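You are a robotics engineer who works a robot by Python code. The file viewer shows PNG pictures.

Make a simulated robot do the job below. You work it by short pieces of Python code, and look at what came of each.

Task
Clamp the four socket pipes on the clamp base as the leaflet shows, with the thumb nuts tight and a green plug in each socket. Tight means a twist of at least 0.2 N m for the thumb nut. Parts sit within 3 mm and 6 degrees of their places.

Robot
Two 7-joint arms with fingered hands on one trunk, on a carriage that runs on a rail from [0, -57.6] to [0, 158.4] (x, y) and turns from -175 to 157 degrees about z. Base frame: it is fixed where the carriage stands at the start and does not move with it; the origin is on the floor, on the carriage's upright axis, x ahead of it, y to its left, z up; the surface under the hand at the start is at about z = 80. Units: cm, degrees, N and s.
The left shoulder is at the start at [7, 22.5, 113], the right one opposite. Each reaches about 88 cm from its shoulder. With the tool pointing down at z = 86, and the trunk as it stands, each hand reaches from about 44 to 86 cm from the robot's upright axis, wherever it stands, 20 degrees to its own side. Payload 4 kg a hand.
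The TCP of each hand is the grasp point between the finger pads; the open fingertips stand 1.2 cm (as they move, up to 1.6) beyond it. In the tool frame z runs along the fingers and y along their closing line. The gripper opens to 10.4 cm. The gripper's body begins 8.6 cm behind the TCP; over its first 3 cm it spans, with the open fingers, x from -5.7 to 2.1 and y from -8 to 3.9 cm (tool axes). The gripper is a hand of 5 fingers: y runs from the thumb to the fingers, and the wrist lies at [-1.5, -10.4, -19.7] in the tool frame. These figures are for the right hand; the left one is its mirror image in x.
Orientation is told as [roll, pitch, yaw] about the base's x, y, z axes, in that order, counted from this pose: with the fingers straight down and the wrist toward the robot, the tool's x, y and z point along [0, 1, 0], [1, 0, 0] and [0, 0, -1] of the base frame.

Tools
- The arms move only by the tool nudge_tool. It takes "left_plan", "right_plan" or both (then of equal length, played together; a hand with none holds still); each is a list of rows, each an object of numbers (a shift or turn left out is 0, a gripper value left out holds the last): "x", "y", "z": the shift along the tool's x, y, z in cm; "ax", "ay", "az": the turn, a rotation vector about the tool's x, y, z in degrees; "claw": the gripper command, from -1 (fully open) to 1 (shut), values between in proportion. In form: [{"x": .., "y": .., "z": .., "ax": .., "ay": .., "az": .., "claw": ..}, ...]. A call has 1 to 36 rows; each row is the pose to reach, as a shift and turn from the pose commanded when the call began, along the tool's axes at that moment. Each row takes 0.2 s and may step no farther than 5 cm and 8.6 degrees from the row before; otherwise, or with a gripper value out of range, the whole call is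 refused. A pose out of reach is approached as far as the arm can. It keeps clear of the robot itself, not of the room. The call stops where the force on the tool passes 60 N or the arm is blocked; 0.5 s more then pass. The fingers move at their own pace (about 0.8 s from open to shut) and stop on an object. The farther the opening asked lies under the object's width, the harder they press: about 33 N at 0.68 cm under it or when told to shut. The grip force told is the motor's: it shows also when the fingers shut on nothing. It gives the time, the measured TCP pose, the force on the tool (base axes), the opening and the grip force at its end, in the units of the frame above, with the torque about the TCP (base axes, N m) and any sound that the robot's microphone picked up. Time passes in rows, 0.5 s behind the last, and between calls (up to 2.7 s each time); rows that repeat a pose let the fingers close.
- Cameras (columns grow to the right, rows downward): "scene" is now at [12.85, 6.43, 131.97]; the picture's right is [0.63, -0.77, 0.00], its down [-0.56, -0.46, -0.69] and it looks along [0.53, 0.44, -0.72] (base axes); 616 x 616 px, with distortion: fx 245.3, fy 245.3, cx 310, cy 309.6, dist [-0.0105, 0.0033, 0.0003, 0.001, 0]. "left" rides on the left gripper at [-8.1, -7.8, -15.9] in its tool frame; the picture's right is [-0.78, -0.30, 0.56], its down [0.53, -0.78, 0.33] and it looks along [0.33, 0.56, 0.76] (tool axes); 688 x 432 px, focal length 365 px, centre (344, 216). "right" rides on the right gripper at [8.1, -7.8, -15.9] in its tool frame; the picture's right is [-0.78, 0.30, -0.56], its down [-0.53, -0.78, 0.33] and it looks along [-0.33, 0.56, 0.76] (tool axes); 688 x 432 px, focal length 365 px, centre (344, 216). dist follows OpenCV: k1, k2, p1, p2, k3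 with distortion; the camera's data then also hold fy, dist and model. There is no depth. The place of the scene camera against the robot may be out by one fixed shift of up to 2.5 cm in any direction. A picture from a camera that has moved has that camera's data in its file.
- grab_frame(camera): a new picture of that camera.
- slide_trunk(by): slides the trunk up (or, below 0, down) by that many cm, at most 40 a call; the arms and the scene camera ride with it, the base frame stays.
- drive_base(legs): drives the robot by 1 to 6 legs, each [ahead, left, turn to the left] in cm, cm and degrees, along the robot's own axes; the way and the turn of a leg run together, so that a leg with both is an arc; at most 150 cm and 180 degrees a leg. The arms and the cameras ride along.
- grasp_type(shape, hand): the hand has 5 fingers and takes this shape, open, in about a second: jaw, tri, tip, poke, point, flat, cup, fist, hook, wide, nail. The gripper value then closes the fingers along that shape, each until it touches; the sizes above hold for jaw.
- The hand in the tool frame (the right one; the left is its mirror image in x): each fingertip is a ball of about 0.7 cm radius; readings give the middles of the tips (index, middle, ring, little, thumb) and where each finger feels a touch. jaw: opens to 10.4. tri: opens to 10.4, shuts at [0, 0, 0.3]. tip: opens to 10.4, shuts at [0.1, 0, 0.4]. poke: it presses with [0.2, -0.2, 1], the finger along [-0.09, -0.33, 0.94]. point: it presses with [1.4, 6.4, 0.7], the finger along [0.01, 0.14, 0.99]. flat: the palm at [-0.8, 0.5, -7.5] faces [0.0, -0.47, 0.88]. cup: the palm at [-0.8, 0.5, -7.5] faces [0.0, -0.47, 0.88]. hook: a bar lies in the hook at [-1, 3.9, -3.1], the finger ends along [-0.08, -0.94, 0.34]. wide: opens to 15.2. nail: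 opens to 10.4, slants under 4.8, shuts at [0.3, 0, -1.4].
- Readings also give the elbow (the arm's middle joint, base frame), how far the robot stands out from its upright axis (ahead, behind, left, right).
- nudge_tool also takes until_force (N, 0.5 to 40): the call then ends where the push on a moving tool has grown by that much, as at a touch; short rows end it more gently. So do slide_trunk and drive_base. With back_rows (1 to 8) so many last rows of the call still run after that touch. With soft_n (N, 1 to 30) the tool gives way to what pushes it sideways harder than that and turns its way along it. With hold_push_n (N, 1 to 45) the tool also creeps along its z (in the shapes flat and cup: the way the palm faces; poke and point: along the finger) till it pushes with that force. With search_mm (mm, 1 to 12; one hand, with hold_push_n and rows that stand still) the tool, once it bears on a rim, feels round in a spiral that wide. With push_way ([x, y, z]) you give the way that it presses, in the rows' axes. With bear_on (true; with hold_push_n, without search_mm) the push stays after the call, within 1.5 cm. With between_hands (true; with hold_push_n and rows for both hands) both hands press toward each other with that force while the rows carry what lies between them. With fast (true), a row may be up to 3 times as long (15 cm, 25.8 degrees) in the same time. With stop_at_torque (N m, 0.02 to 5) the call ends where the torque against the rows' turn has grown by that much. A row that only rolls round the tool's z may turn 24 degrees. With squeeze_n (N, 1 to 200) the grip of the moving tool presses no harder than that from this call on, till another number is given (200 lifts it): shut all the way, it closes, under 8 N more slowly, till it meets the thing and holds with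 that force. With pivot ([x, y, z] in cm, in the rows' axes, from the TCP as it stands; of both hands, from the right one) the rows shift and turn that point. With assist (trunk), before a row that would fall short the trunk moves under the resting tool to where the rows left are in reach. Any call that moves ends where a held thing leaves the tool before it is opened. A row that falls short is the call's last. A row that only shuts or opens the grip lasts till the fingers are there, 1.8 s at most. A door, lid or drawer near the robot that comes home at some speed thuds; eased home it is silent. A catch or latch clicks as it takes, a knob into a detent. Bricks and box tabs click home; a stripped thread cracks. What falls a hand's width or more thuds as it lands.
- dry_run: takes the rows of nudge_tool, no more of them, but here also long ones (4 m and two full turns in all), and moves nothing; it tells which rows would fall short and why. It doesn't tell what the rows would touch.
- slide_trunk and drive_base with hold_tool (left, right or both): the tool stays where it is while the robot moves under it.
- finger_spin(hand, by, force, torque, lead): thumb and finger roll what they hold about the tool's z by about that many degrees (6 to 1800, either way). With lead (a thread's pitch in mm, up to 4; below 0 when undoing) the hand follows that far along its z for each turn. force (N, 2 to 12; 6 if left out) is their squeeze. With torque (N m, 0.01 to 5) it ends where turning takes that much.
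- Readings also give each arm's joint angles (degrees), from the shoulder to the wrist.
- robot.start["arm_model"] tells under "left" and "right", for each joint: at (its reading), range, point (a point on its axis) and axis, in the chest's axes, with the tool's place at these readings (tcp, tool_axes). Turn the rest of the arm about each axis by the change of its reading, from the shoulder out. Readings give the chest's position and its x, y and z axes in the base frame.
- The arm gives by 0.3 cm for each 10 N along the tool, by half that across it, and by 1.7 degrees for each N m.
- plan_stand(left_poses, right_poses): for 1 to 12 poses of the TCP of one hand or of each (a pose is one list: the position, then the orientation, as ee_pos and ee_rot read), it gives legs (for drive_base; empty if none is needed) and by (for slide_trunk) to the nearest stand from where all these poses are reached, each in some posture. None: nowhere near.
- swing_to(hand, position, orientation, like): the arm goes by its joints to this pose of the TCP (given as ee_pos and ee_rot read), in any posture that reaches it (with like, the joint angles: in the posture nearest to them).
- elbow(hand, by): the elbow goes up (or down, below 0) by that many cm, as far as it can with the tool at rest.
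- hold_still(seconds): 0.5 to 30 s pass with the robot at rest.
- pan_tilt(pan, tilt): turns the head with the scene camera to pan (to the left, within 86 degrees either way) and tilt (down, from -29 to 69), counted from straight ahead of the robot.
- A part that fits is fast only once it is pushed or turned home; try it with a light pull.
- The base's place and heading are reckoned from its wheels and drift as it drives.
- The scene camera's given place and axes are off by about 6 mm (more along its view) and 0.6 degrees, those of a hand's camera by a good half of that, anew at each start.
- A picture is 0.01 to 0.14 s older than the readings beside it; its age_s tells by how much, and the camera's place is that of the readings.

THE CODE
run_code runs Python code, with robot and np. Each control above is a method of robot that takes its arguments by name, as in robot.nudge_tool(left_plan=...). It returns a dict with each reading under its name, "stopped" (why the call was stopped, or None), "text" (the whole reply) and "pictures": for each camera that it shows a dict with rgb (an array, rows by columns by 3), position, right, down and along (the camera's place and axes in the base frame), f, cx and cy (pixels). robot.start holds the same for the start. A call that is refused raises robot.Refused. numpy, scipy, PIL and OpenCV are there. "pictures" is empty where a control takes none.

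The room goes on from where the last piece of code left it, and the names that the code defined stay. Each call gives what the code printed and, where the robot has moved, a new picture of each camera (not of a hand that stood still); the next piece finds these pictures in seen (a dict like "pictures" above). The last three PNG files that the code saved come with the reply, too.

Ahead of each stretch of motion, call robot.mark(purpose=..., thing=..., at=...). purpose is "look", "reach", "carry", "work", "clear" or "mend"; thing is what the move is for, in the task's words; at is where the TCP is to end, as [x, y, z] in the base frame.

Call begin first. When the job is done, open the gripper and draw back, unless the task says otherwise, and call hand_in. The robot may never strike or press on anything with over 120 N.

Request:
begin()

```text
The code runs in /workdir/runs/start0.
clock: 0.0
left_ee_pos: [37.28, 42.59, 110.89]
left_ee_rot: [0.0, 0.0, -0.1]
left_wrist_force: [-0.7, 0.2, 0.4]
left_ft_torque: [0.01, 0.0, 0.01]
left_width: 10.35
left_grip_force: 0.0
left_shape: jaw
left_fingertips: [[-0.52, 5.8, 0.23], [1.11, 5.81, 0.4], [2.79, 5.96, -0.07], [4.36, 5.67, -1.98], [0.05, -5.85, 0.19]]
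left_joint angles: [-13.4, 79.7, 59.0, 124.8, 89.2, -100.3, 26.3]
left_elbow: [6.65, 56.41, 108.39]
right_ee_pos: [62.4, 3.55, 113.98]
right_ee_rot: [0.0, 0.0, 0.0]
right_wrist_force: [0.0, 0.6, 0.0]
right_ft_torque: [0.01, -0.01, 0.01]
right_width: 10.35
right_grip_force: 0.0
right_shape: jaw
right_fingertips: [[0.6, 5.86, 0.33], [-1.08, 5.89, 0.36], [-2.74, 5.91, 0.02], [-4.36, 5.67, -1.9], [0.05, -5.94, 0.22]]
right_joint angles: [110.1, 9.0, -82.7, 73.8, -107.3, 89.6, -116.3]
right_elbow: [38.74, -26.06, 124.89]
trunk travel left (down, up): [-62.5, 31.5]
robot x, y, heading: [-0.18, 0.08, -0.0]
stands out: [70.0, 22.8, 180.4, 79.6]
chest position: [-0.03, 0.04, 113.0]
chest axes: [[1.0, 0.0, 0.0], [0.0, 1.0, 0.0], [0.0, 0.0, 1.0]]
head pan, tilt: [39.3, 46.4]
at 0 s; pictures: scene, right, left
```

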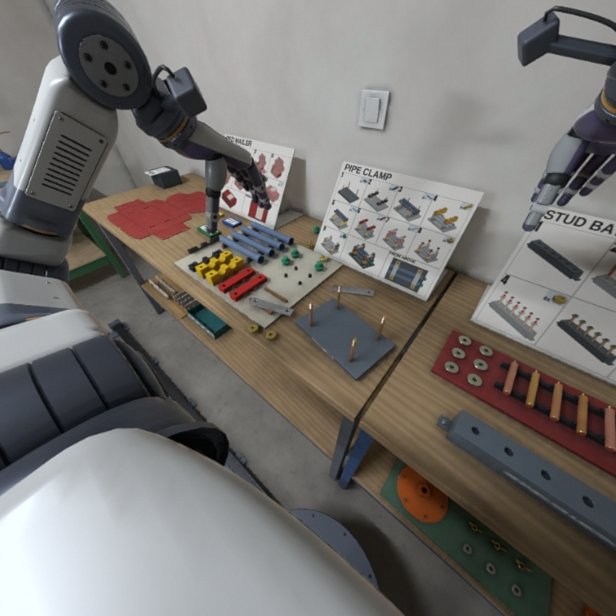

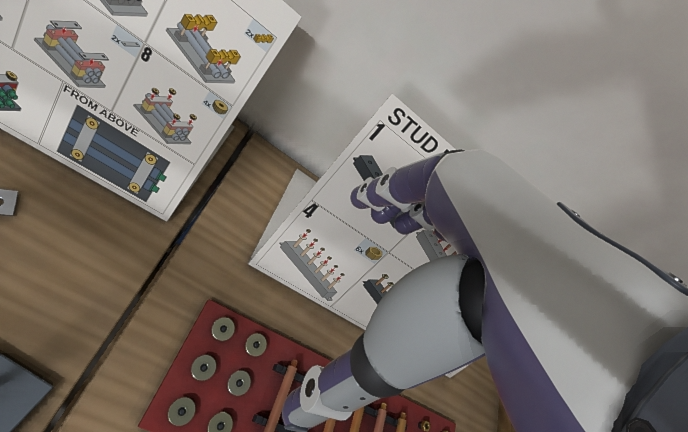

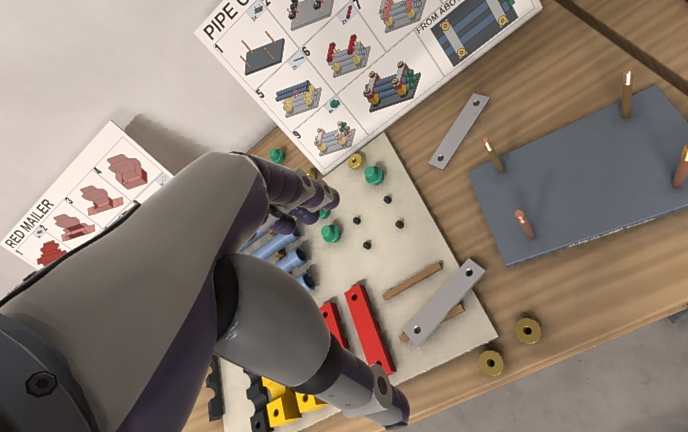

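```python
from PIL import Image
import cv2, json
print(robot.start.keys())
for k,p in robot.start['pictures'].items():
    print(k,{a:(b if a!='rgb' else b.shape) for a,b in p.items()})
    Image.fromarray(p['rgb']).save(f'start_{k}.png')
print(robot.start['arm_model'])
def crop(img,box,s,name):
    im=Image.fromarray(img).crop(box); im=im.resize((int(im.width*s),int(im.height*s)),Image.LANCZOS); im.save(name); return name
P=robot.start['pictures']
crop(P['scene']['rgb'],(300,150,500,310),6,'a.png')
crop(P['scene']['rgb'],(160,200,410,390),5,'b.png')
crop(P['right']['rgb'],(0,0,310,230),4,'c.png')
```

```text
dict_keys(['stopped', 'text', 'clock', 'left_ee_pos', 'left_ee_rot', 'left_wrist_force', 'left_ft_torque', 'left_width', 'left_grip_force', 'left_shape', 'left_fingertips', 'left_joint angles', 'left_elbow', 'right_ee_pos', 'right_ee_rot', 'right_wrist_force', 'right_ft_torque', 'right_width', 'right_grip_force', 'right_shape', 'right_fingertips', 'right_joint angles', 'right_elbow', 'trunk travel left (down, up)', 'robot x, y, heading', 'stands out', 'chest position', 'chest axes', 'head pan, tilt', 'pictures', 'arm_model'])
scene {'position': array([ 12.85,   6.43, 131.97]), 'right': array([ 0.6333, -0.7739,  0.    ]), 'down': array([-0.5607, -0.4588, -0.6892]), 'along': array([ 0.5334,  0.4365, -0.7245]), 'f': 245.3, 'cx': 310.0, 'cy': 309.6, 'fy': 245.3, 'dist': array([-0.0105,  0.0033,  0.0003,  0.001 ,  0.    ]), 'model': 'radial', 'age_s': 0.023, 'rgb': (616, 616, 3)}
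right {'position': array([ 54.31,  11.61, 129.93]), 'right': array([ 0.2954, -0.776 ,  0.5573]), 'down': array([-0.7763, -0.535 , -0.3333]), 'along': array([ 0.5568, -0.3341, -0.7605]), 'f': 365.4, 'cx': 344.0, 'cy': 216.0, 'age_s': 0.029, 'rgb': (432, 688, 3)}
left {'position': array([ 29.43,  34.48, 126.83]), 'right': array([-0.2972, -0.7759, -0.5564]), 'down': array([-0.7759,  0.5358, -0.3329]), 'along': array([ 0.5564,  0.3329, -0.7613]), 'f': 365.4, 'cx': 344.0, 'cy': 216.0, 'age_s': 0.022, 'rgb': (432, 688, 3)}
{'left': {'at': [-13.4, 79.74, 58.95, 124.8, 89.25, -100.34, 26.28], 'range': [[-66.0, 170.0], [-23.0, 147.0], [-147.0, 147.0], [2.0, 144.0], [-164.0, 164.0], [-115.0, 115.0], [-172.0, 172.0]], 'point': [[7.0, 15.5, 0.0], [7.0, 22.5, 0.0], [6.58, 32.54, -1.77], [6.99, 56.26, -4.49], [13.82, 53.58, 2.93], [26.79, 44.09, 17.6], [30.1, 44.09, 13.21]], 'axis': [[0.0, -1.0, 0.0], [0.9728, 0.0, -0.2318], [0.0413, -0.984, 0.1732], [0.7158, -0.0918, -0.6923], [-0.596, 0.4363, -0.6741], [-0.3545, -0.8962, -0.2666], [-0.6019, 0.0005, 0.7986]], 'slides': [False, False, False, False, False, False, False], 'tcp': [37.23, 42.58, -2.13], 'tool_axes': [[0.001, 1.0, 0.0002], [1.0, -0.001, 0.0001], [0.0001, 0.0002, -1.0]]}, 'right': {'at': [110.05, 9.04, -82.66, 73.77, -107.31, 89.58, -116.28], 'range': [[-66.0, 170.0], [-23.0, 147.0], [-147.0, 147.0], [2.0, 144.0], [-164.0, 164.0], [-115.0, 115.0], [-172.0, 172.0]], 'point': [[7.0, -15.5, 0.0], [7.0, -22.5, 0.0], [16.46, -24.1, 3.45], [38.74, -25.88, 11.86], [44.13, -17.55, 15.09], [51.91, 1.96, 20.78], [55.22, 1.96, 16.38]], 'axis': [[0.0, -1.0, 0.0], [0.3429, 0.0, -0.9394], [0.9277, -0.157, 0.3387], [-0.359, -0.1263, 0.9248], [0.3576, 0.8966, 0.2612], [-0.7162, 0.4429, -0.5393], [0.6018, 0.0007, -0.7986]], 'slides': [False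, False, False, False, False, False, False], 'tcp': [62.36, 3.48, 1.05], 'tool_axes': [[-0.0004, 1.0, 0.0006], [1.0, 0.0004, 0.0], [0.0, 0.0006, -1.0]]}}
at 0 s; pictures: a.png, b.png, c.png
```

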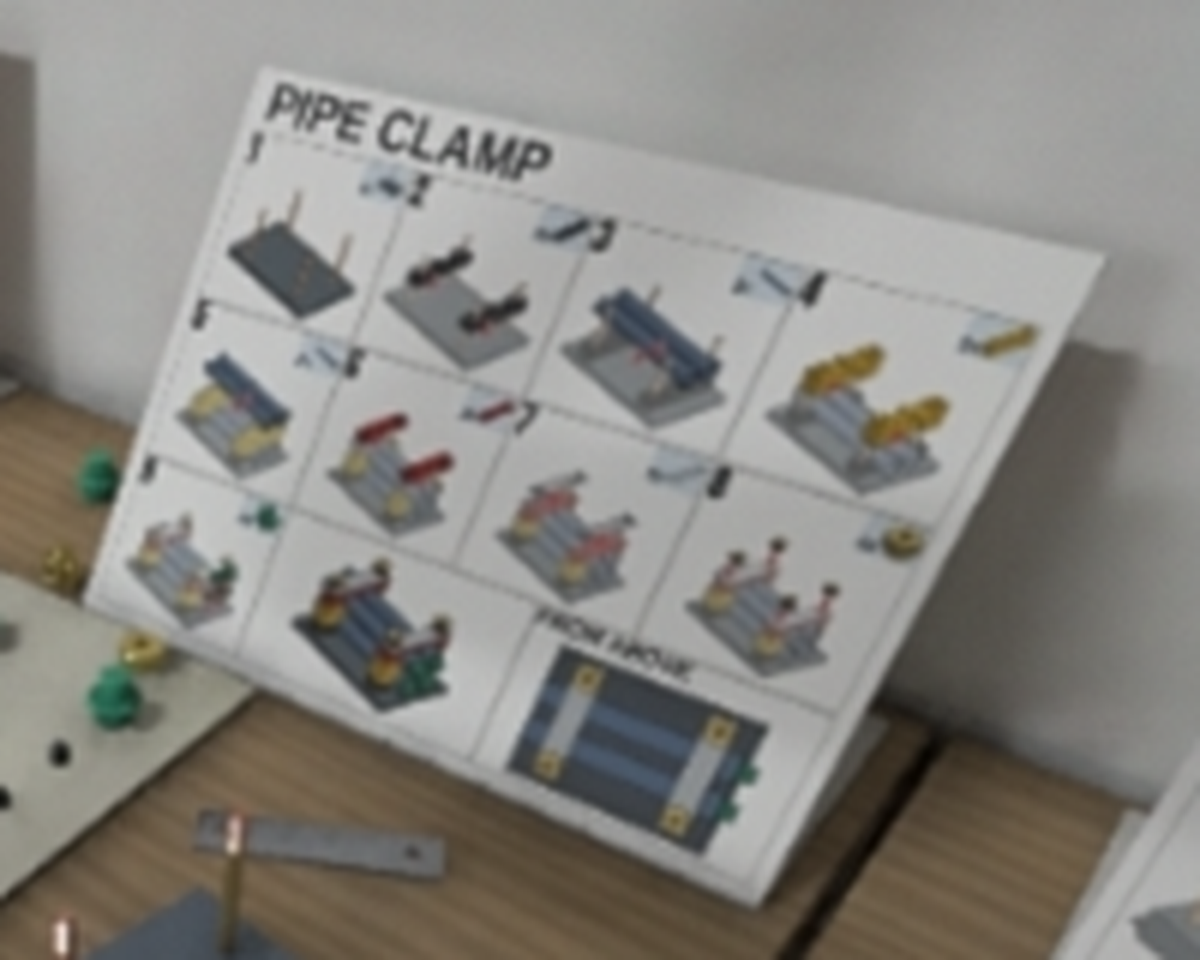

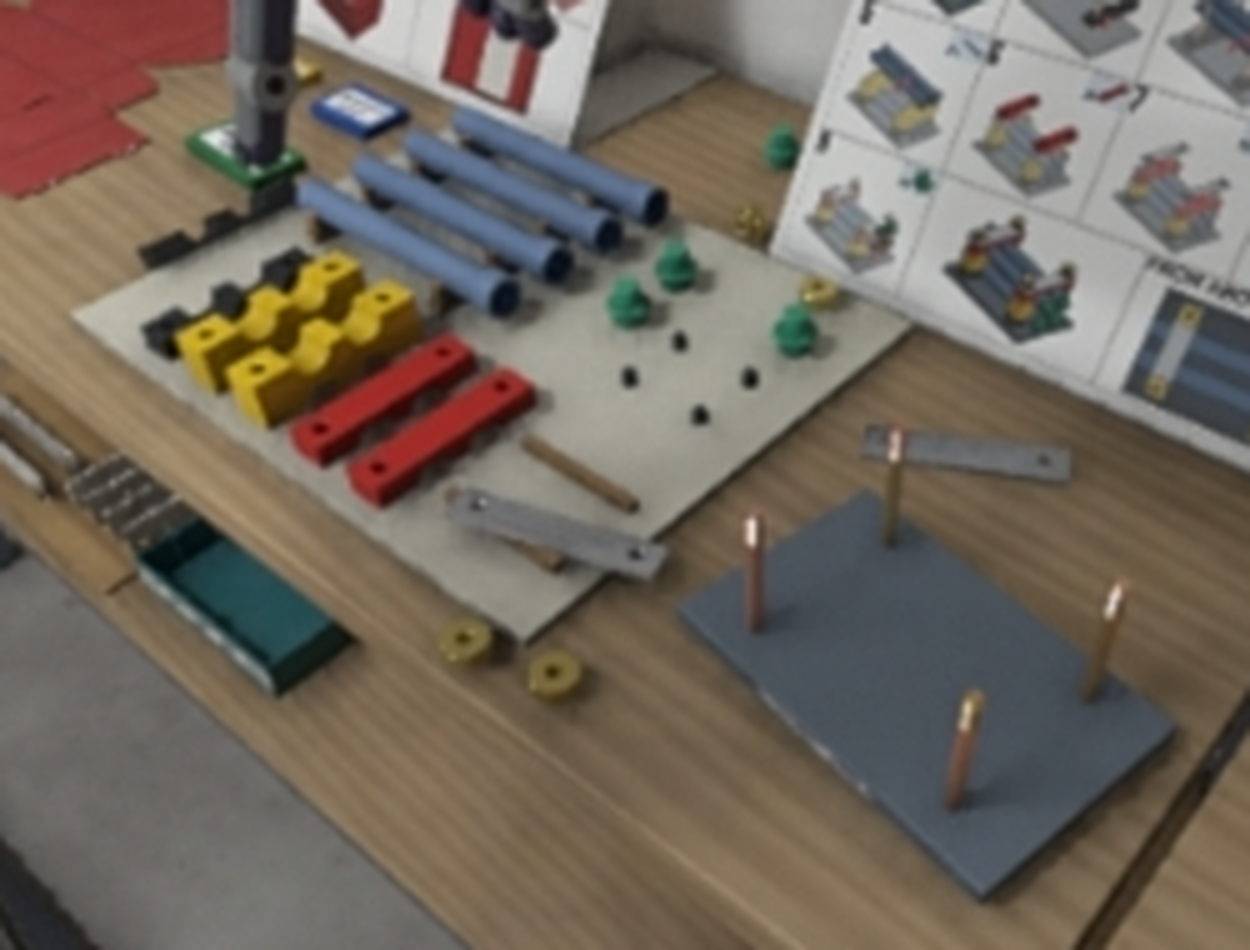

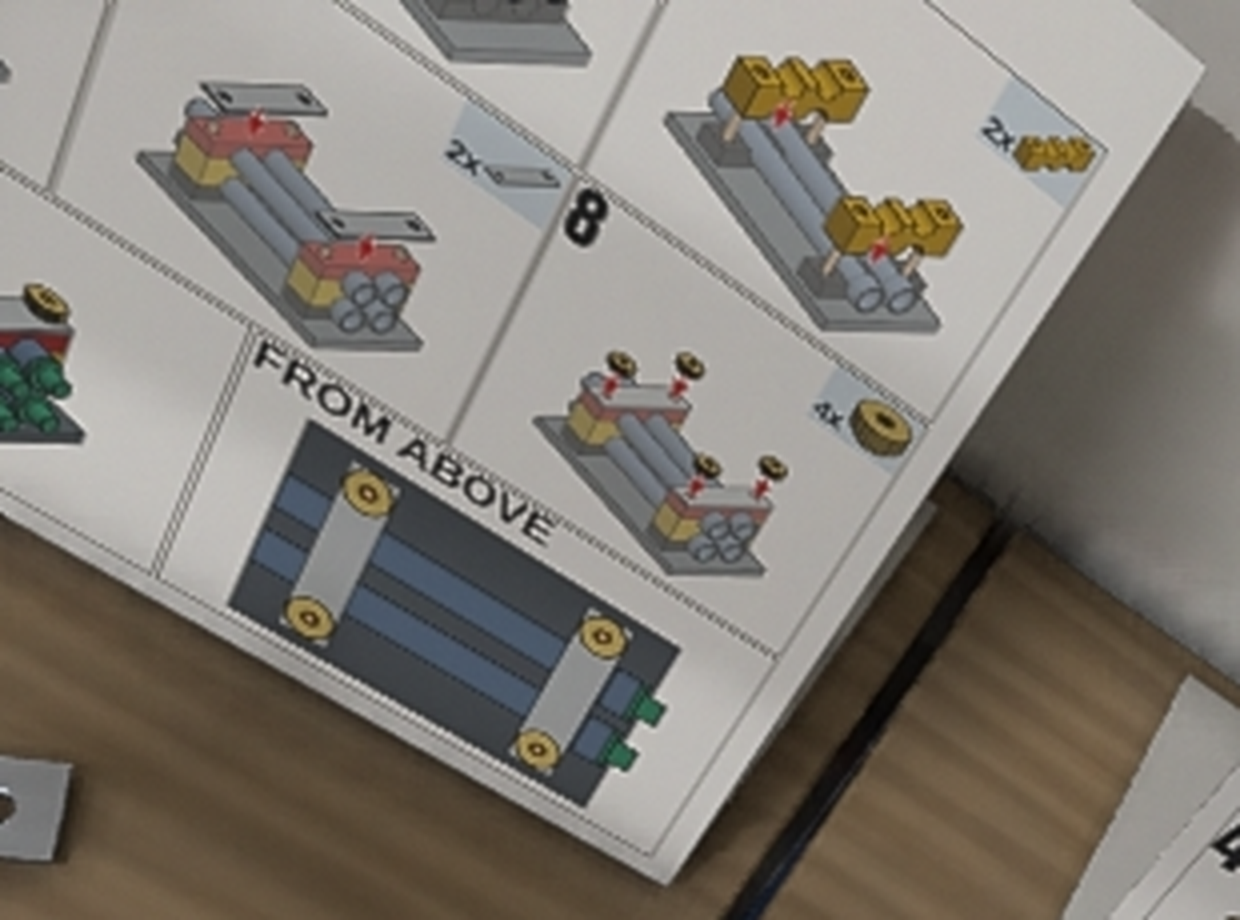

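```python
crop(P['left']['rgb'],(190,0,550,180),4,'a.png')
crop(P['left']['rgb'],(200,130,560,432),4,'b.png')
crop(P['left']['rgb'],(420,50,688,400),4,'c.png')
```

```text
at 0 s; pictures: a.png, b.png, c.png
```

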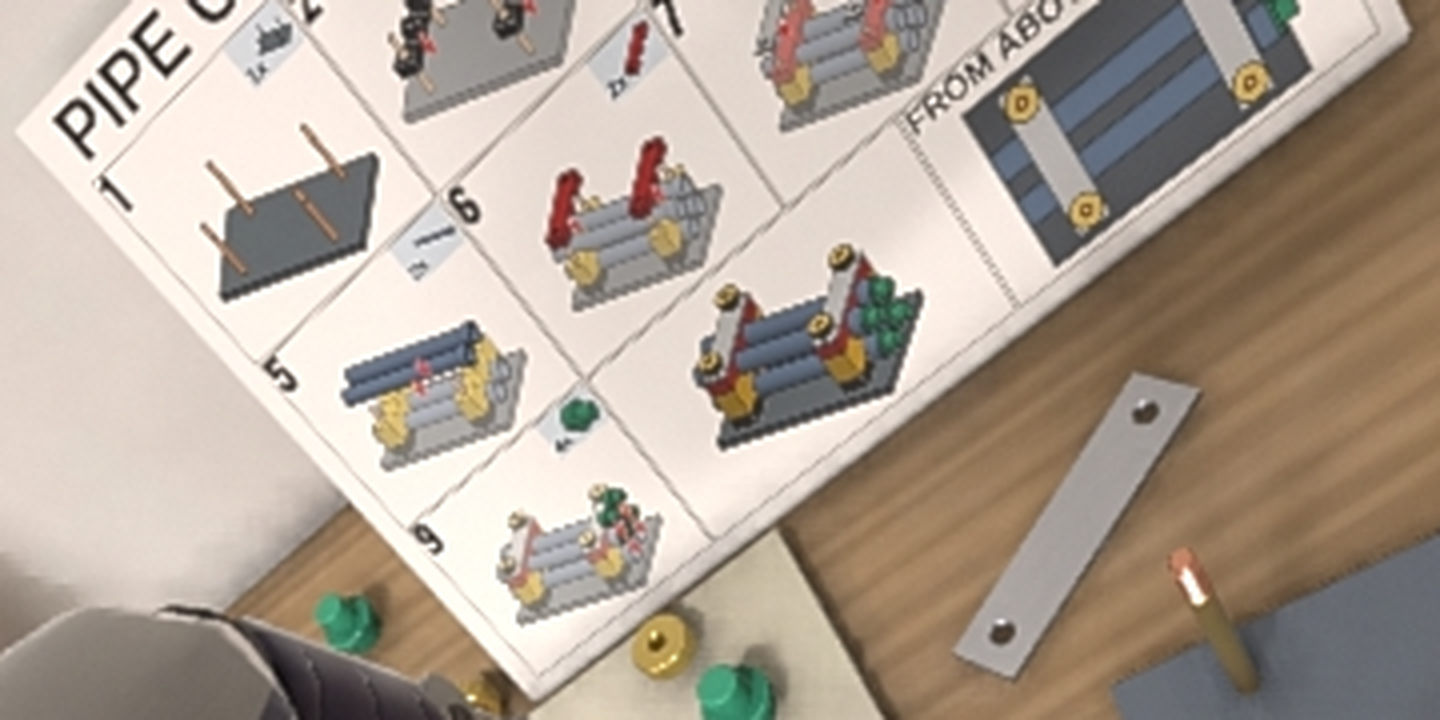

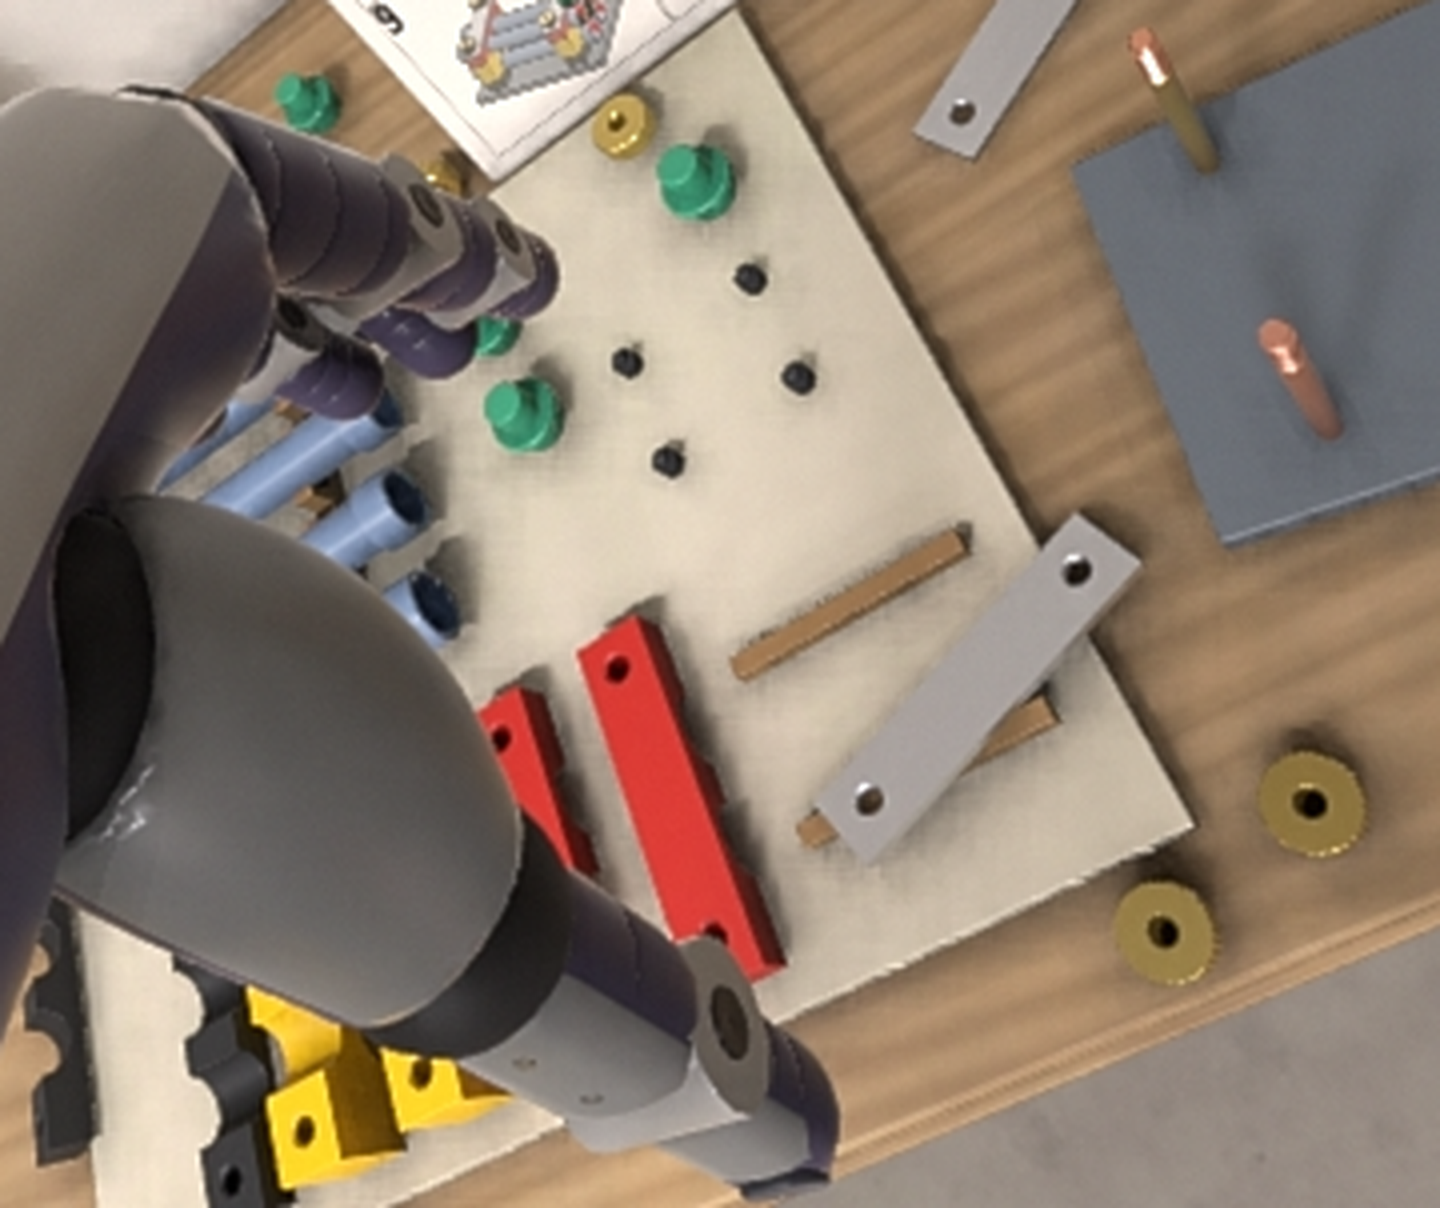

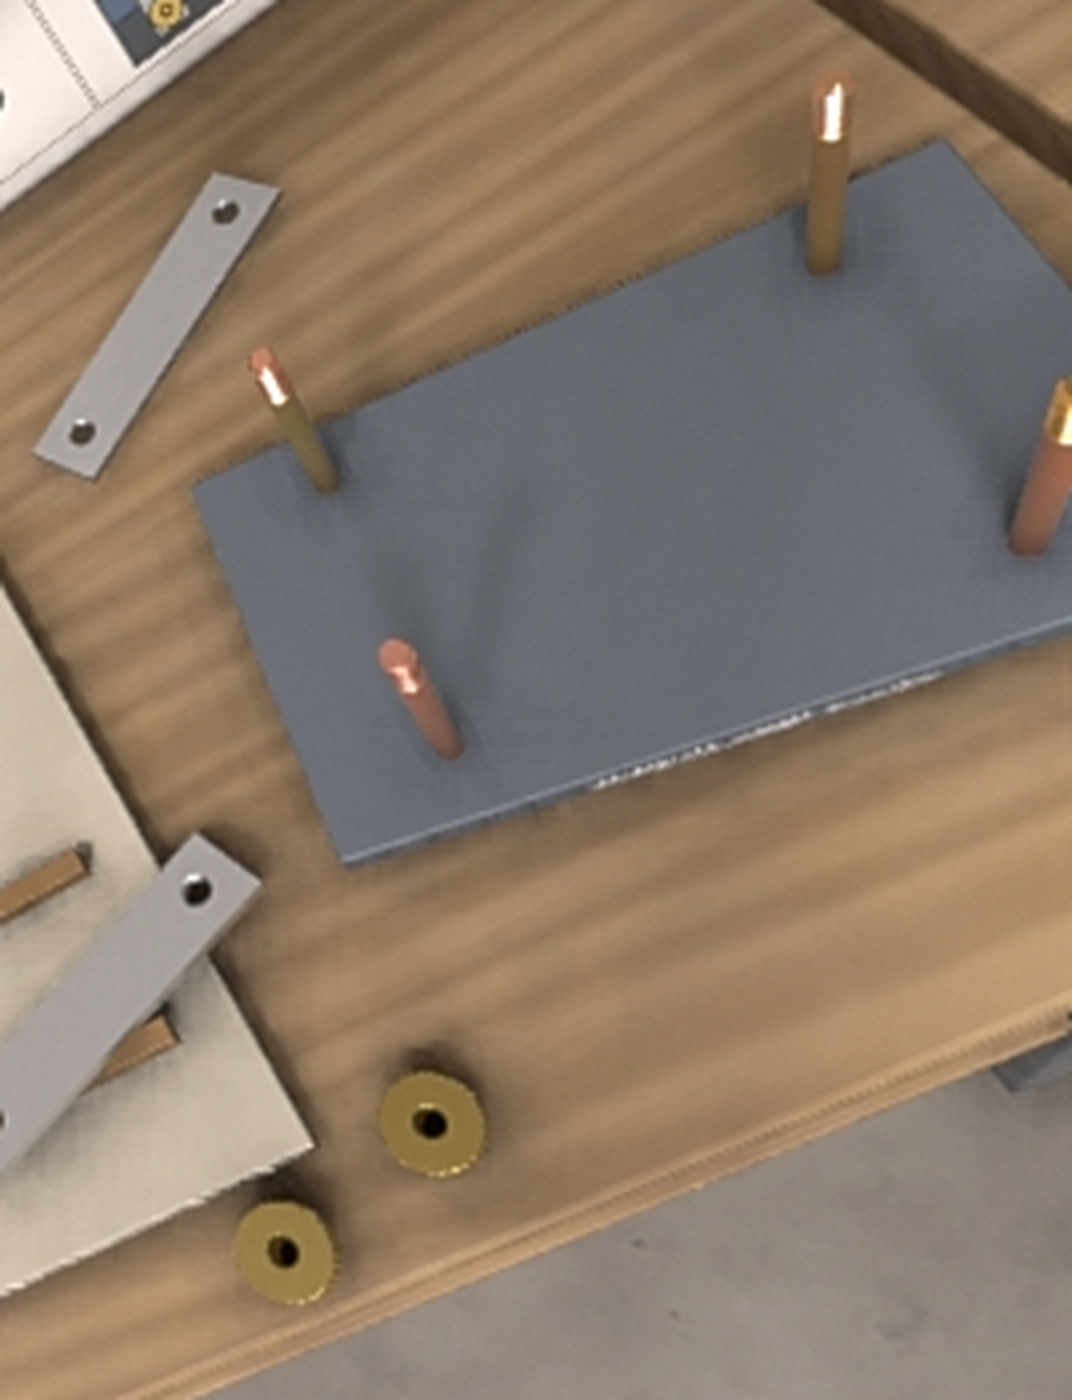

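```python
from scipy.spatial.transform import Rotation as Rot
from scipy.optimize import least_squares
np.set_printoptions(precision=2,suppress=True,linewidth=150)
def camR(c): return np.array([c['right'],c['down'],c['along']],float)
def Kmat(c): return np.array([[c['f'],0,c['cx']],[0,c.get('fy',c['f']),c['cy']],[0,0,1.]])
def ray(c,uv):
    uv=np.array(uv,float).reshape(-1,1,2)
    d=c.get('dist',None)
    n=cv2.undistortPoints(uv,Kmat(c),None if d is None else np.array(d,float)).reshape(-1,2)
    v=np.c_[n,np.ones(len(n))]@camR(c)
    v/=np.linalg.norm(v,axis=1)[:,None]
    return v[0] if len(v)==1 else v
def proj(c,X):
    X=np.array(X,float); sh=X.shape[:-1]; X=X.reshape(-1,3)
    q=(X-np.array(c['position']))@camR(c).T
    x=q[:,0]/q[:,2]; y=q[:,1]/q[:,2]
    d=c.get('dist',None)
    if d is not None:
        k1,k2,p1,p2,k3=d; r2=x*x+y*y; rad=1+k1*r2+k2*r2*r2+k3*r2**3
        x,y=x*rad+2*p1*x*y+p2*(r2+2*x*x), y*rad+p1*(r2+2*y*y)+2*p2*x*y
    return np.c_[c['f']*x+c['cx'],c.get('fy',c['f'])*y+c['cy']].reshape(sh+(2,))
def onz(c,uv,z):
    v=ray(c,uv); p=np.array(c['position'])
    if v.ndim==1: return p+v*(z-p[2])/v[2]
    return p+v*((z-p[2])/v[:,2])[:,None]
def tri(*obs):
    A=np.zeros((3,3));b=np.zeros(3)
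    for c,uv in obs:
        v=ray(c,uv);M=np.eye(3)-np.outer(v,v);A+=M;b+=M@np.array(c['position'])
    X=np.linalg.solve(A,b)
    return X,[np.round(proj(c,X)-np.array(uv),1) for c,uv in obs]
def ortho(c,x0,x1,y0,y1,z,ppc=20,name=None,grid=5):
    # picture: up = +x, left = +y
    xs=np.arange(x1,x0,-1/ppc); ys=np.arange(y1,y0,-1/ppc)
    X,Y=np.meshgrid(xs,ys,indexing='ij')
    uv=proj(c,np.dstack([X,Y,np.full_like(X,z)])).astype(np.float32)
    im=cv2.remap(c['rgb'],uv[...,0],uv[...,1],cv2.INTER_CUBIC)
    if grid:
        for x in np.arange(np.ceil(x0/grid)*grid,x1,grid):
            r=int(round((x1-x)*ppc)); cv2.line(im,(0,r),(12,r),(255,0,255),1); cv2.putText(im,'%g'%x,(14,r+4),0,0.45,(255,0,255),1)
            for y in np.arange(np.ceil(y0/grid)*grid,y1,grid):
                cc=int(round((y1-y)*ppc)); cv2.drawMarker(im,(cc,r),(255,0,255),cv2.MARKER_CROSS,7,1)
        for y in np.arange(np.ceil(y0/grid)*grid,y1,grid):
            cc=int(round((y1-y)*ppc)); cv2.putText(im,'%g'%y,(cc-10,14),0,0.45,(255,0,255),1)
    if name: Image.fromarray(im).save(name)
    return im
S0,L0,R0=P['scene'],P['left'],P['right']
def sb(x,y): return (160+x/5-0.5,200+y/5-0.5)
def lb(x,y): return (200+x/4-0.5,130+y/4-0.5)
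def lc(x,y): return (420+x/4-0.5,50+y/4-0.5)
for n,a,b in [('base FL',sb(680,608),lc(345,860)),('base BL',sb(868,490),lc(193,485)),('base BR',sb(1178,728),lc(945,140)),
 ('stud FL top',sb(753,515),lc(396,655)),('stud BL top',sb(897,430),lc(262,358)),('stud BR top',sb(1118,585),lc(836,80)),
 ('stud FL foot',sb(756,628),lc(450,748)),('stud BL foot',sb(889,543),lc(328,485)),('stud BR foot',sb(1091,697),lc(824,268)),('stud FR foot',sb(954,805),lc(1027,545)),
 ('nut1',sb(466,636),lc(285,1250)),('nut2',sb(553,671),lc(431,1123)),('matFR',sb(524,642),lc(314,1146)),('matBR',sb(915,322),lb(735,8)),
 ('red hole',sb(507,385),lb(617,667)),('plate hole',sb(635,553),lb(1076,568)),('plate hole2',sb(478,505),lb(868,798)),('plateB hole',sb(1044,460),lc(226,212)),('yel',sb(206,336),lb(304,1130))]:
    print(n,*tri((S0,a),(L0,b)))
ortho(S0,28,80,0,80,80,16,'a.png'); ortho(L0,28,80,0,80,80,16,'b.png')
```

```text
base FL [43.43 36.89 82.14] [array([-1.2,  0.5]), array([-0.2, -3. ])]
base BL [57.2  34.47 81.98] [array([-1.4,  1. ]), array([-0.6, -3.5])]
base BR [53.73 12.83 81.15] [array([-1.5,  1.1]), array([-0.6, -4.1])]
stud FL top [44.62 32.83 90.72] [array([-1.4,  0.8]), array([-0.5, -3.9])]
stud BL top [54.18 31.11 90.49] [array([-1.3,  1. ]), array([-0.7, -3.8])]
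stud BR top [51.94 17.38 90.15] [array([-1.7,  1.4]), array([-0.7, -5.1])]
stud FL foot [44.83 32.79 82.24] [array([-1.3,  0.6]), array([-0.3, -3.2])]
stud BL foot [54.49 31.08 81.89] [array([-1.5,  1. ]), array([-0.6, -3.8])]
stud BR foot [52.31 17.14 81.4 ] [array([-2. ,  1.4]), array([-0.7, -5.4])]
stud FR foot [42.62 19.02 81.62] [array([-1.6,  1. ]), array([-0.6, -4.4])]
nut1 [34.58 43.58 83.09] [array([-0.8,  0.2]), array([ 0., -2.])]
nut2 [35.96 38.66 82.77] [array([-0.8,  0.3]), array([-0.1, -2.1])]
matFR [36.76 41.77 81.93] [array([-0.7,  0.2]), array([-0. , -1.8])]
matBR [73.25 42.01 81.35] [array([-1.3,  1.3]), array([-1. , -3.6])]
red hole [48.64 55.68 84.56] [array([-1.4,  0.4]), array([ 0.2, -3.3])]
plate hole [44.44 40.93 82.95] [array([-0.9,  0.4]), array([-0.1, -2.1])]
plate hole2 [40.91 49.49 84.09] [array([-0.8,  0.2]), array([ 0.1, -1.8])]
plateB hole [66.95 28.16 80.99] [array([-1.4,  1.3]), array([-0.9, -3.9])]
yel [38.87 71.07 86.83] [array([-0.3, -0. ]), array([ 0.3, -0.7])]
at 0 s; pictures: a.png, b.png
```

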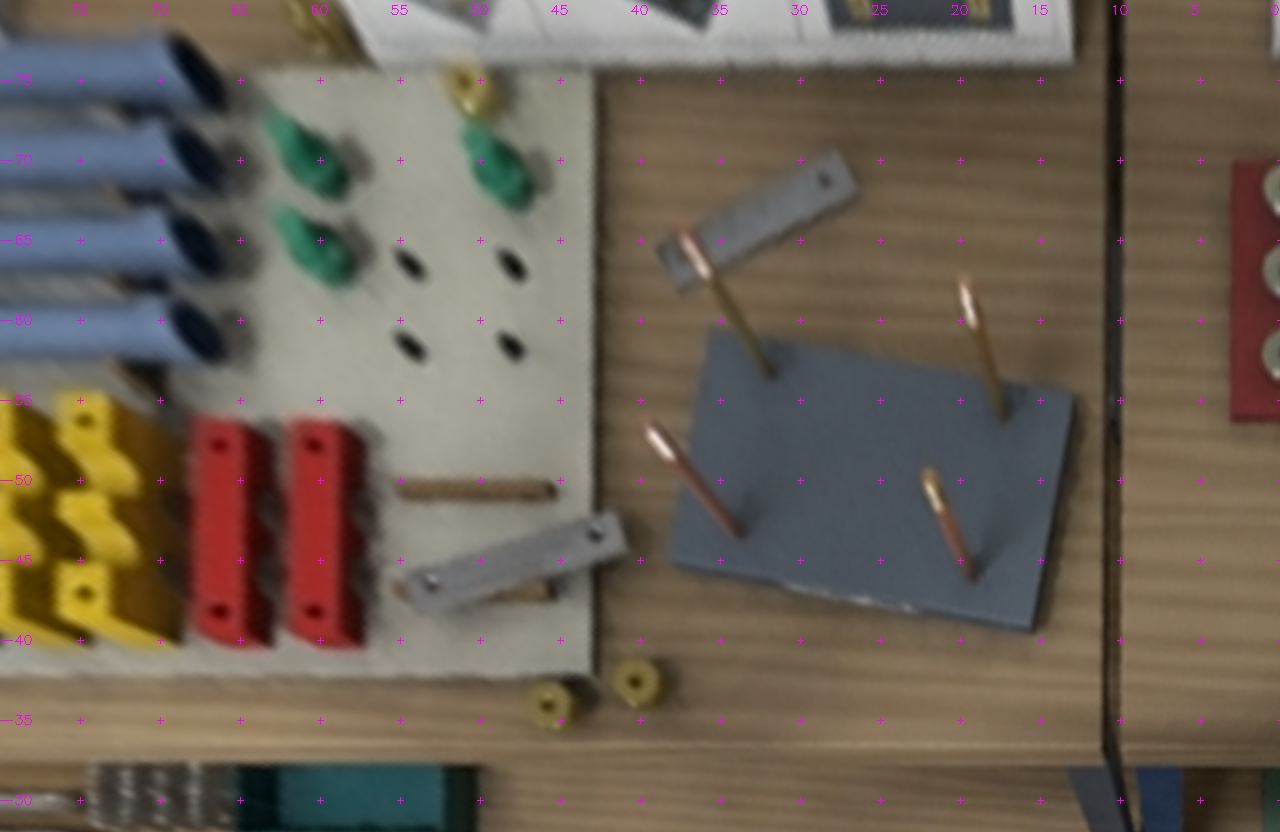

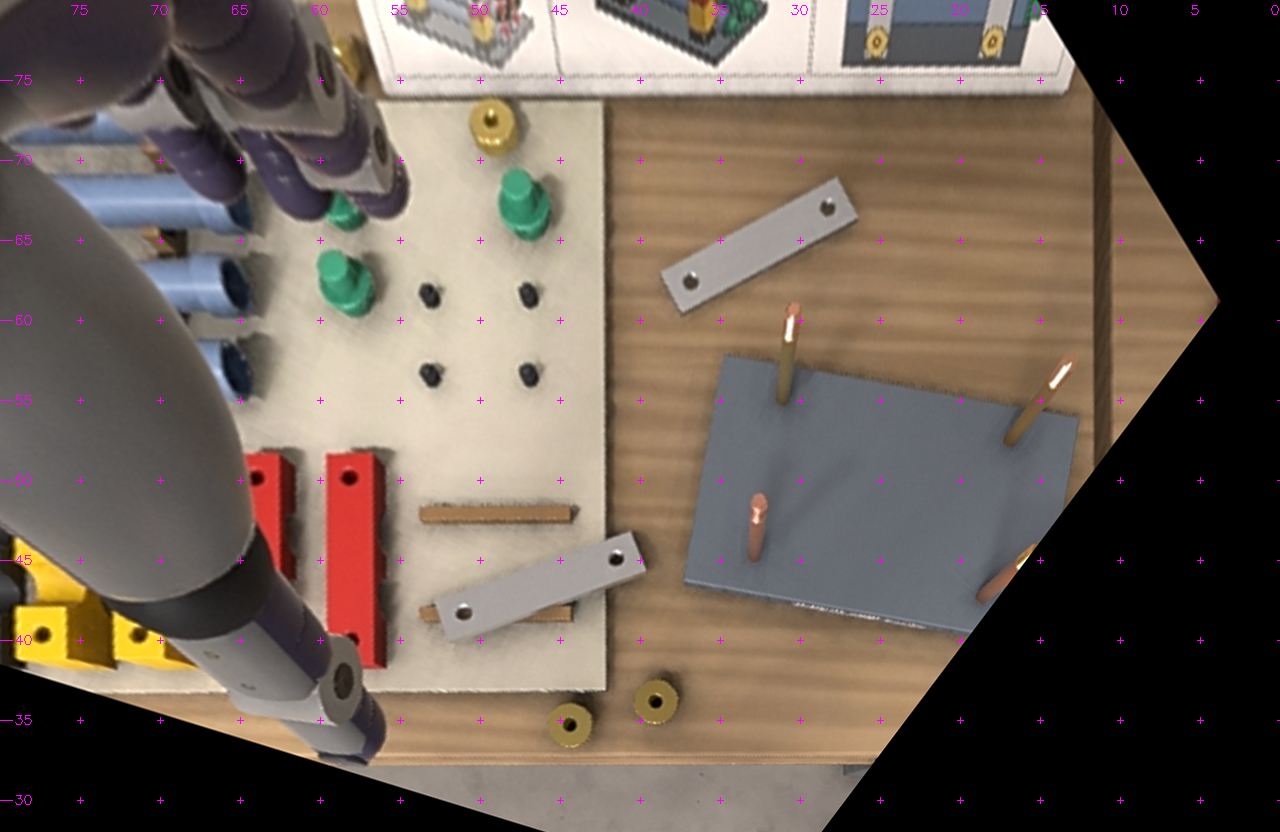

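```python
AM=robot.start['arm_model']
RB=np.array([[0,1,0],[1,0,0],[0,0,-1.]]).T   # columns = tool axes at zero orientation
def rpy2R(r): return Rot.from_euler('xyz',r,degrees=True).as_matrix()@RB
def R2rpy(R): return Rot.from_matrix(R@RB.T).as_euler('xyz',degrees=True)
def rv(v): return Rot.from_rotvec(np.radians(v)).as_matrix()
def fk(h,q,full=False):
    m=AM[h]; R=np.eye(3); t=np.zeros(3); pts=[];axs=[]
    for i in range(7):
        a=np.array(m['axis'][i]);a=a/np.linalg.norm(a);p=np.array(m['point'][i])
        pts.append(R@p+t);axs.append(R@a)
        Ri=rv(a*(q[i]-m['at'][i])); t=R@(p-Ri@p)+t; R=R@Ri
    pos=R@np.array(m['tcp'])+t; Rt=R@np.array(m['tool_axes']).T
    return (pos,Rt,np.array(pts),np.array(axs)) if full else (pos,Rt)
def ik(h,pos,R,q0,it=60):
    q=np.array(q0,float); rg=np.array(AM[h]['range']); mid=rg.mean(1); half=(rg[:,1]-rg[:,0])/2
    for k in range(it):
        p,Rt,pts,axs=fk(h,q,True)
        e=np.r_[pos-p,20*Rot.from_matrix(R@Rt.T).as_rotvec()]
        J=np.vstack([np.cross(axs,p-pts).T,20*axs.T])
        Ji=J.T@np.linalg.inv(J@J.T+1.0*np.eye(6))
        u=(q-mid)/half
        dq=Ji@e+(np.eye(7)-np.linalg.pinv(J)@J)@(-0.3*u**5)*(k<it-10)
        dq*=min(1,0.3/np.abs(dq).max()) if np.abs(dq).max()>0 else 1
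        q=np.clip(q+np.degrees(dq),rg[:,0],rg[:,1])
    p,Rt=fk(h,q); err=np.linalg.norm(np.r_[pos-p,20*Rot.from_matrix(R@Rt.T).as_rotvec()])
    return q,err,np.minimum(q-rg[:,0],rg[:,1]-q).min()
print(fk('left',robot.start['left_joint angles'])[0], rpy2R([0,0,0]))
for n,c,uv,z in [('black up a',S0,sb(165,330),83),('black up b',S0,sb(288,265),83),('black side a',S0,sb(143,255),83),('black side b',S0,sb(290,185),83),('plug4',S0,sb(783,160),81),('nut4',S0,sb(750,222),82),('plug4L',L0,(200+312/4,130+108/4),81),('nut4L',L0,(200+440/4,130+175/4),81.5),('pipe end',S0,sb(303,195),84),('pipe sock',S0,sb(505,298),84)]:
    print(n,onz(c,uv,z))
ortho(S0,28,92,40,115,81,16,'a.png')
qL=robot.start['left_joint angles'];qR=robot.start['right_joint angles']
Lp={'blkside':([46,84,82],-90),'blk':([45,76,82],-90),'red':([45,56,82],-90),'sadL':([49.5,32,84],-99),'sadR':([47,18,84],-99),'sadRhi':([47,18,95],-99),'pipe4':([72,74,83],0),'pipe1':([57,74,83],0),'pipeB':([46,25,84],-9),'plateA':([43,45,81.5],20),'nutA':([34.6,43.5,81.5],-60),'nut4':([77,57,81.5],-60),'plug4':([83,62,83],-60)}
for Y0,Z0 in [(35,113),(45,113),(45,123),(45,133),(55,123)]:
    out=[]
    for n,(p,yaw) in Lp.items():
        q,e,m=ik('left',np.array(p)-[0,Y0,Z0],rpy2R([0,0,yaw]),qL)
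        out.append(f'{n}:{e:.1f}/{m:.0f}')
    print(Y0,Z0,' '.join(out))
```

```text
[37.25 42.6  -2.11] [[ 0.  1.  0.]
 [ 1.  0.  0.]
 [ 0.  0. -1.]]
black up a [39.78 79.19 83.  ]
black up b [49.66 79.22 83.  ]
black side a [43.84 88.43 83.  ]
black side b [56.43 88.29 83.  ]
plug4 [86.34 63.34 81.  ]
nut4 [76.03 58.38 82.  ]
plug4L [84.95 63.66 81.  ]
nut4L [74.94 57.66 81.5 ]
pipe end [55.28 84.65 84.  ]
pipe sock [55.76 63.06 84.  ]
35 113 blkside:0.0/25 blk:0.0/32 red:0.1/0 sadL:15.1/0 sadR:28.2/0 sadRhi:23.3/0 pipe4:7.7/0 pipe1:0.0/14 pipeB:26.9/0 plateA:11.1/0 nutA:0.2/0 nut4:27.5/0 plug4:37.4/0
45 113 blkside:0.0/33 blk:0.0/38 red:2.5/0 sadL:25.2/0 sadR:38.8/0 sadRhi:34.6/0 pipe4:7.3/0 pipe1:0.0/8 pipeB:38.7/0 plateA:22.3/0 nutA:11.7/0 nut4:29.5/0 plug4:36.7/0
45 123 blkside:0.0/37 blk:0.0/43 red:13.8/0 sadL:31.7/0 sadR:44.5/0 sadRhi:38.4/0 pipe4:19.3/0 pipe1:6.3/0 pipeB:46.0/0 plateA:31.5/0 nutA:22.7/0 nut4:37.7/0 plug4:43.1/0
45 133 blkside:0.0/39 blk:0.0/45 red:0.0/55 sadL:40.4/0 sadR:52.0/0 sadRhi:43.9/0 pipe4:32.6/0 pipe1:21.1/0 pipeB:55.6/0 plateA:42.6/0 nutA:0.0/36 nut4:47.6/0 plug4:51.4/0
55 123 blkside:0.0/43 blk:0.0/45 red:18.6/0 sadL:41.5/0 sadR:54.7/0 sadRhi:49.2/0 pipe4:23.3/0 pipe1:11.3/0 pipeB:57.4/0 plateA:41.5/0 nutA:32.9/0 nut4:41.8/0 plug4:45.4/0
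at 0 s; pictures: a.png
```

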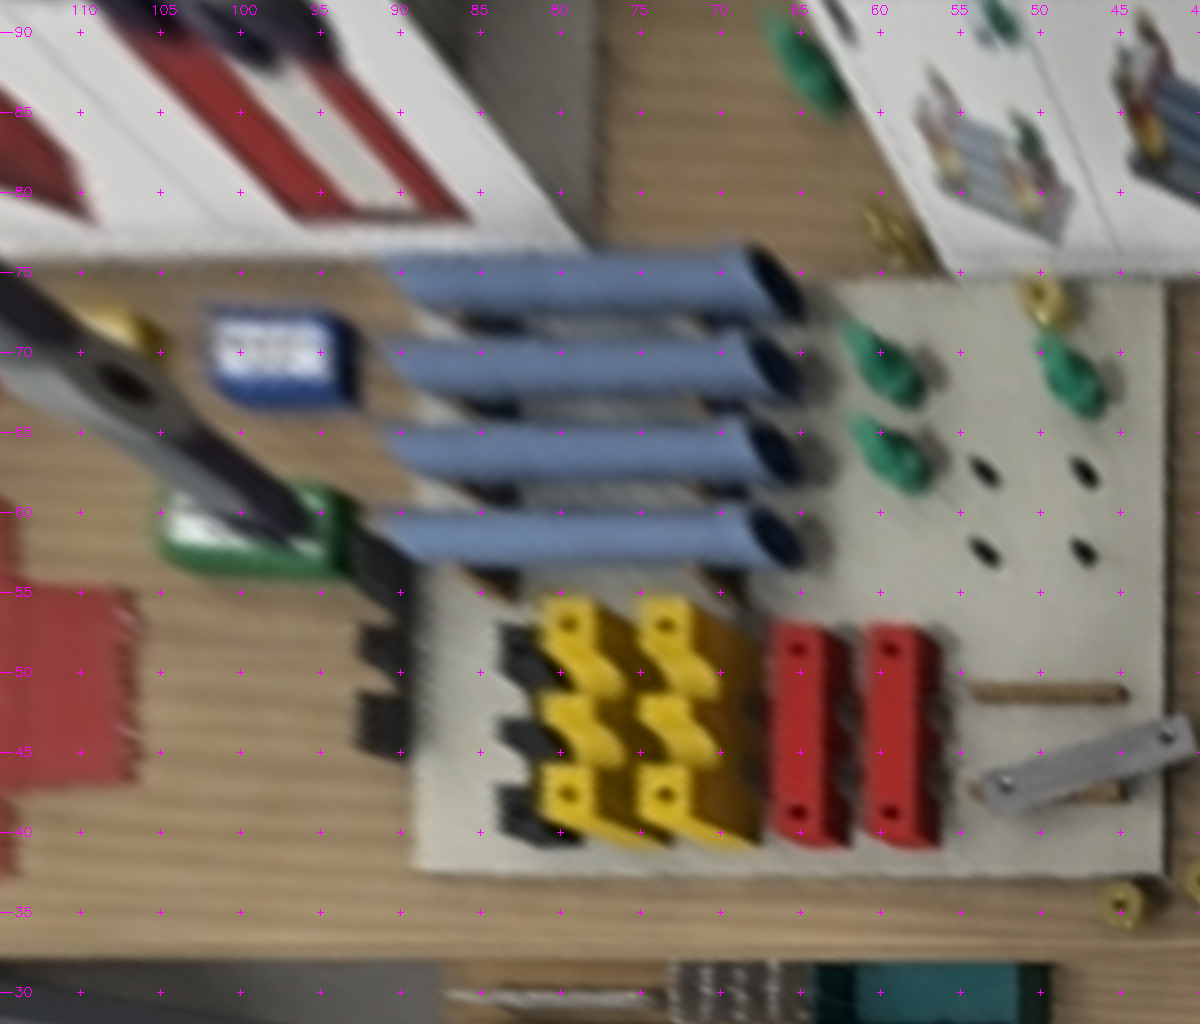

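```python
rng=np.random.default_rng(0)
def _rod(a,th):
    K=np.array([[0,-a[2],a[1]],[a[2],0,-a[0]],[-a[1],a[0],0]]); return np.eye(3)+np.sin(th)*K+(1-np.cos(th))*K@K
_M={h:(np.array(AM[h]['axis'])/np.linalg.norm(AM[h]['axis'],axis=1)[:,None],np.array(AM[h]['point']),np.array(AM[h]['at']),np.array(AM[h]['tcp']),np.array(AM[h]['tool_axes']).T) for h in AM}
def fk(h,q,full=False):
    A,Pp,at,tcp,TA=_M[h]; R=np.eye(3); t=np.zeros(3); pts=[];axs=[]
    for i in range(7):
        pts.append(R@Pp[i]+t);axs.append(R@A[i])
        Ri=_rod(A[i],np.radians(q[i]-at[i])); t=R@(Pp[i]-Ri@Pp[i])+t; R=R@Ri
    pos=R@tcp+t; Rt=R@TA
    return (pos,Rt,np.array(pts),np.array(axs)) if full else (pos,Rt)
def ikm(h,pos,R,n=12):
    rg=np.array(AM[h]['range']); res=[]
    for k in range(n):
        q,e,m=ik(h,pos,R,rng.uniform(rg[:,0]*0.8,rg[:,1]*0.8),50)
        if e<0.2: res.append((m,q))
    res.sort(key=lambda a:-a[0]); return res
import time;t=time.time()
for Y0,Z0 in [(42,118)]:
    for n,(p,yaw) in Lp.items():
        r=ikm('left',np.array(p)-[0,Y0,Z0],rpy2R([0,0,yaw]))
        print(n,len(r),[(int(m),np.round(q).astype(int).tolist()) for m,q in r[:1]+r[-1:]], [np.round(fk('left',q,True)[2][3]+[0,Y0,Z0]) for m,q in r[:1]])
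print(time.time()-t)
```

```text
blkside 9 [(46, [68, 73, -89, 81, -53, 68, 83]), (0, [91, 2, 121, 81, -91, -97, -172])] [array([ 18.,  97., 114.])]
blk 7 [(50, [64, 72, -86, 94, -60, 61, 96]), (0, [75, -17, 99, 94, 113, 114, 12])] [array([ 18.,  96., 113.])]
red 3 [(37, [38, 47, -50, 106, -96, 70, 132]), (32, [87, 51, -115, 106, -68, 36, 127])] [array([23., 88., 99.])]
sadL 5 [(36, [71, 14, -88, 81, 95, -54, -40]), (32, [55, 10, -64, 81, -104, 72, 139])] [array([ 39.,  71., 107.])]
sadR 4 [(14, [74, -8, -94, 64, -83, 50, 145]), (13, [62, -9, -75, 64, 77, -63, -36])] [array([ 39.,  58., 109.])]
sadRhi 5 [(16, [81, -7, -84, 69, -85, 60, 153]), (11, [105, -11, -118, 69, -37, 37, 136])] [array([ 40.,  58., 113.])]
pipe4 4 [(49, [45, 27, -25, 65, 31, -65, 10]), (29, [81, 42, -102, 65, -112, 38, -142])] [array([30., 79., 98.])]
pipe1 9 [(39, [28, 52, -34, 104, 38, -66, 35]), (1, [-64, 134, 23, 104, 35, -26, 100])] [array([ 19.,  91., 100.])]
pipeB 8 [(18, [68, -4, -94, 92, 31, -88, 90]), (2, [20, -21, -49, 92, 158, 92, -143])] [array([ 38.,  60., 105.])]
plateA 9 [(24, [90, 11, -123, 118, -134, 88, -42]), (13, [2, -10, -36, 118, 143, 98, -139])] [array([ 41.,  70., 117.])]
nutA 8 [(13, [48, 41, -83, 131, -145, 61, -149]), (3, [95, 27, -133, 131, -161, 40, -99])] [array([ 27.,  85., 100.])]
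nut4 0 [] []
plug4 0 [] []
4.006171226501465
at 0 s; pictures: none, as the robot has not moved
```

```python
def rectify(img,src,W,H,m,name):
    dst=np.float32([[m,m],[m+W,m],[m+W,m+H],[m,m+H]])
    Hm=cv2.getPerspectiveTransform(np.float32(src),dst)
    im=cv2.warpPerspective(img,Hm,(W+2*m,H+2*m),flags=cv2.INTER_CUBIC); Image.fromarray(im).save(name); return im
src=np.array([[309,421],[681,650],[587,807],[227,603]])/4-0.5
rectify(R0['rgb'],src,1100,700,150,'a.png')
crop(R0['rgb'],(30,0,290,160),6,'b.png')
```

```text
at 0 s; pictures: a.png, b.png
```

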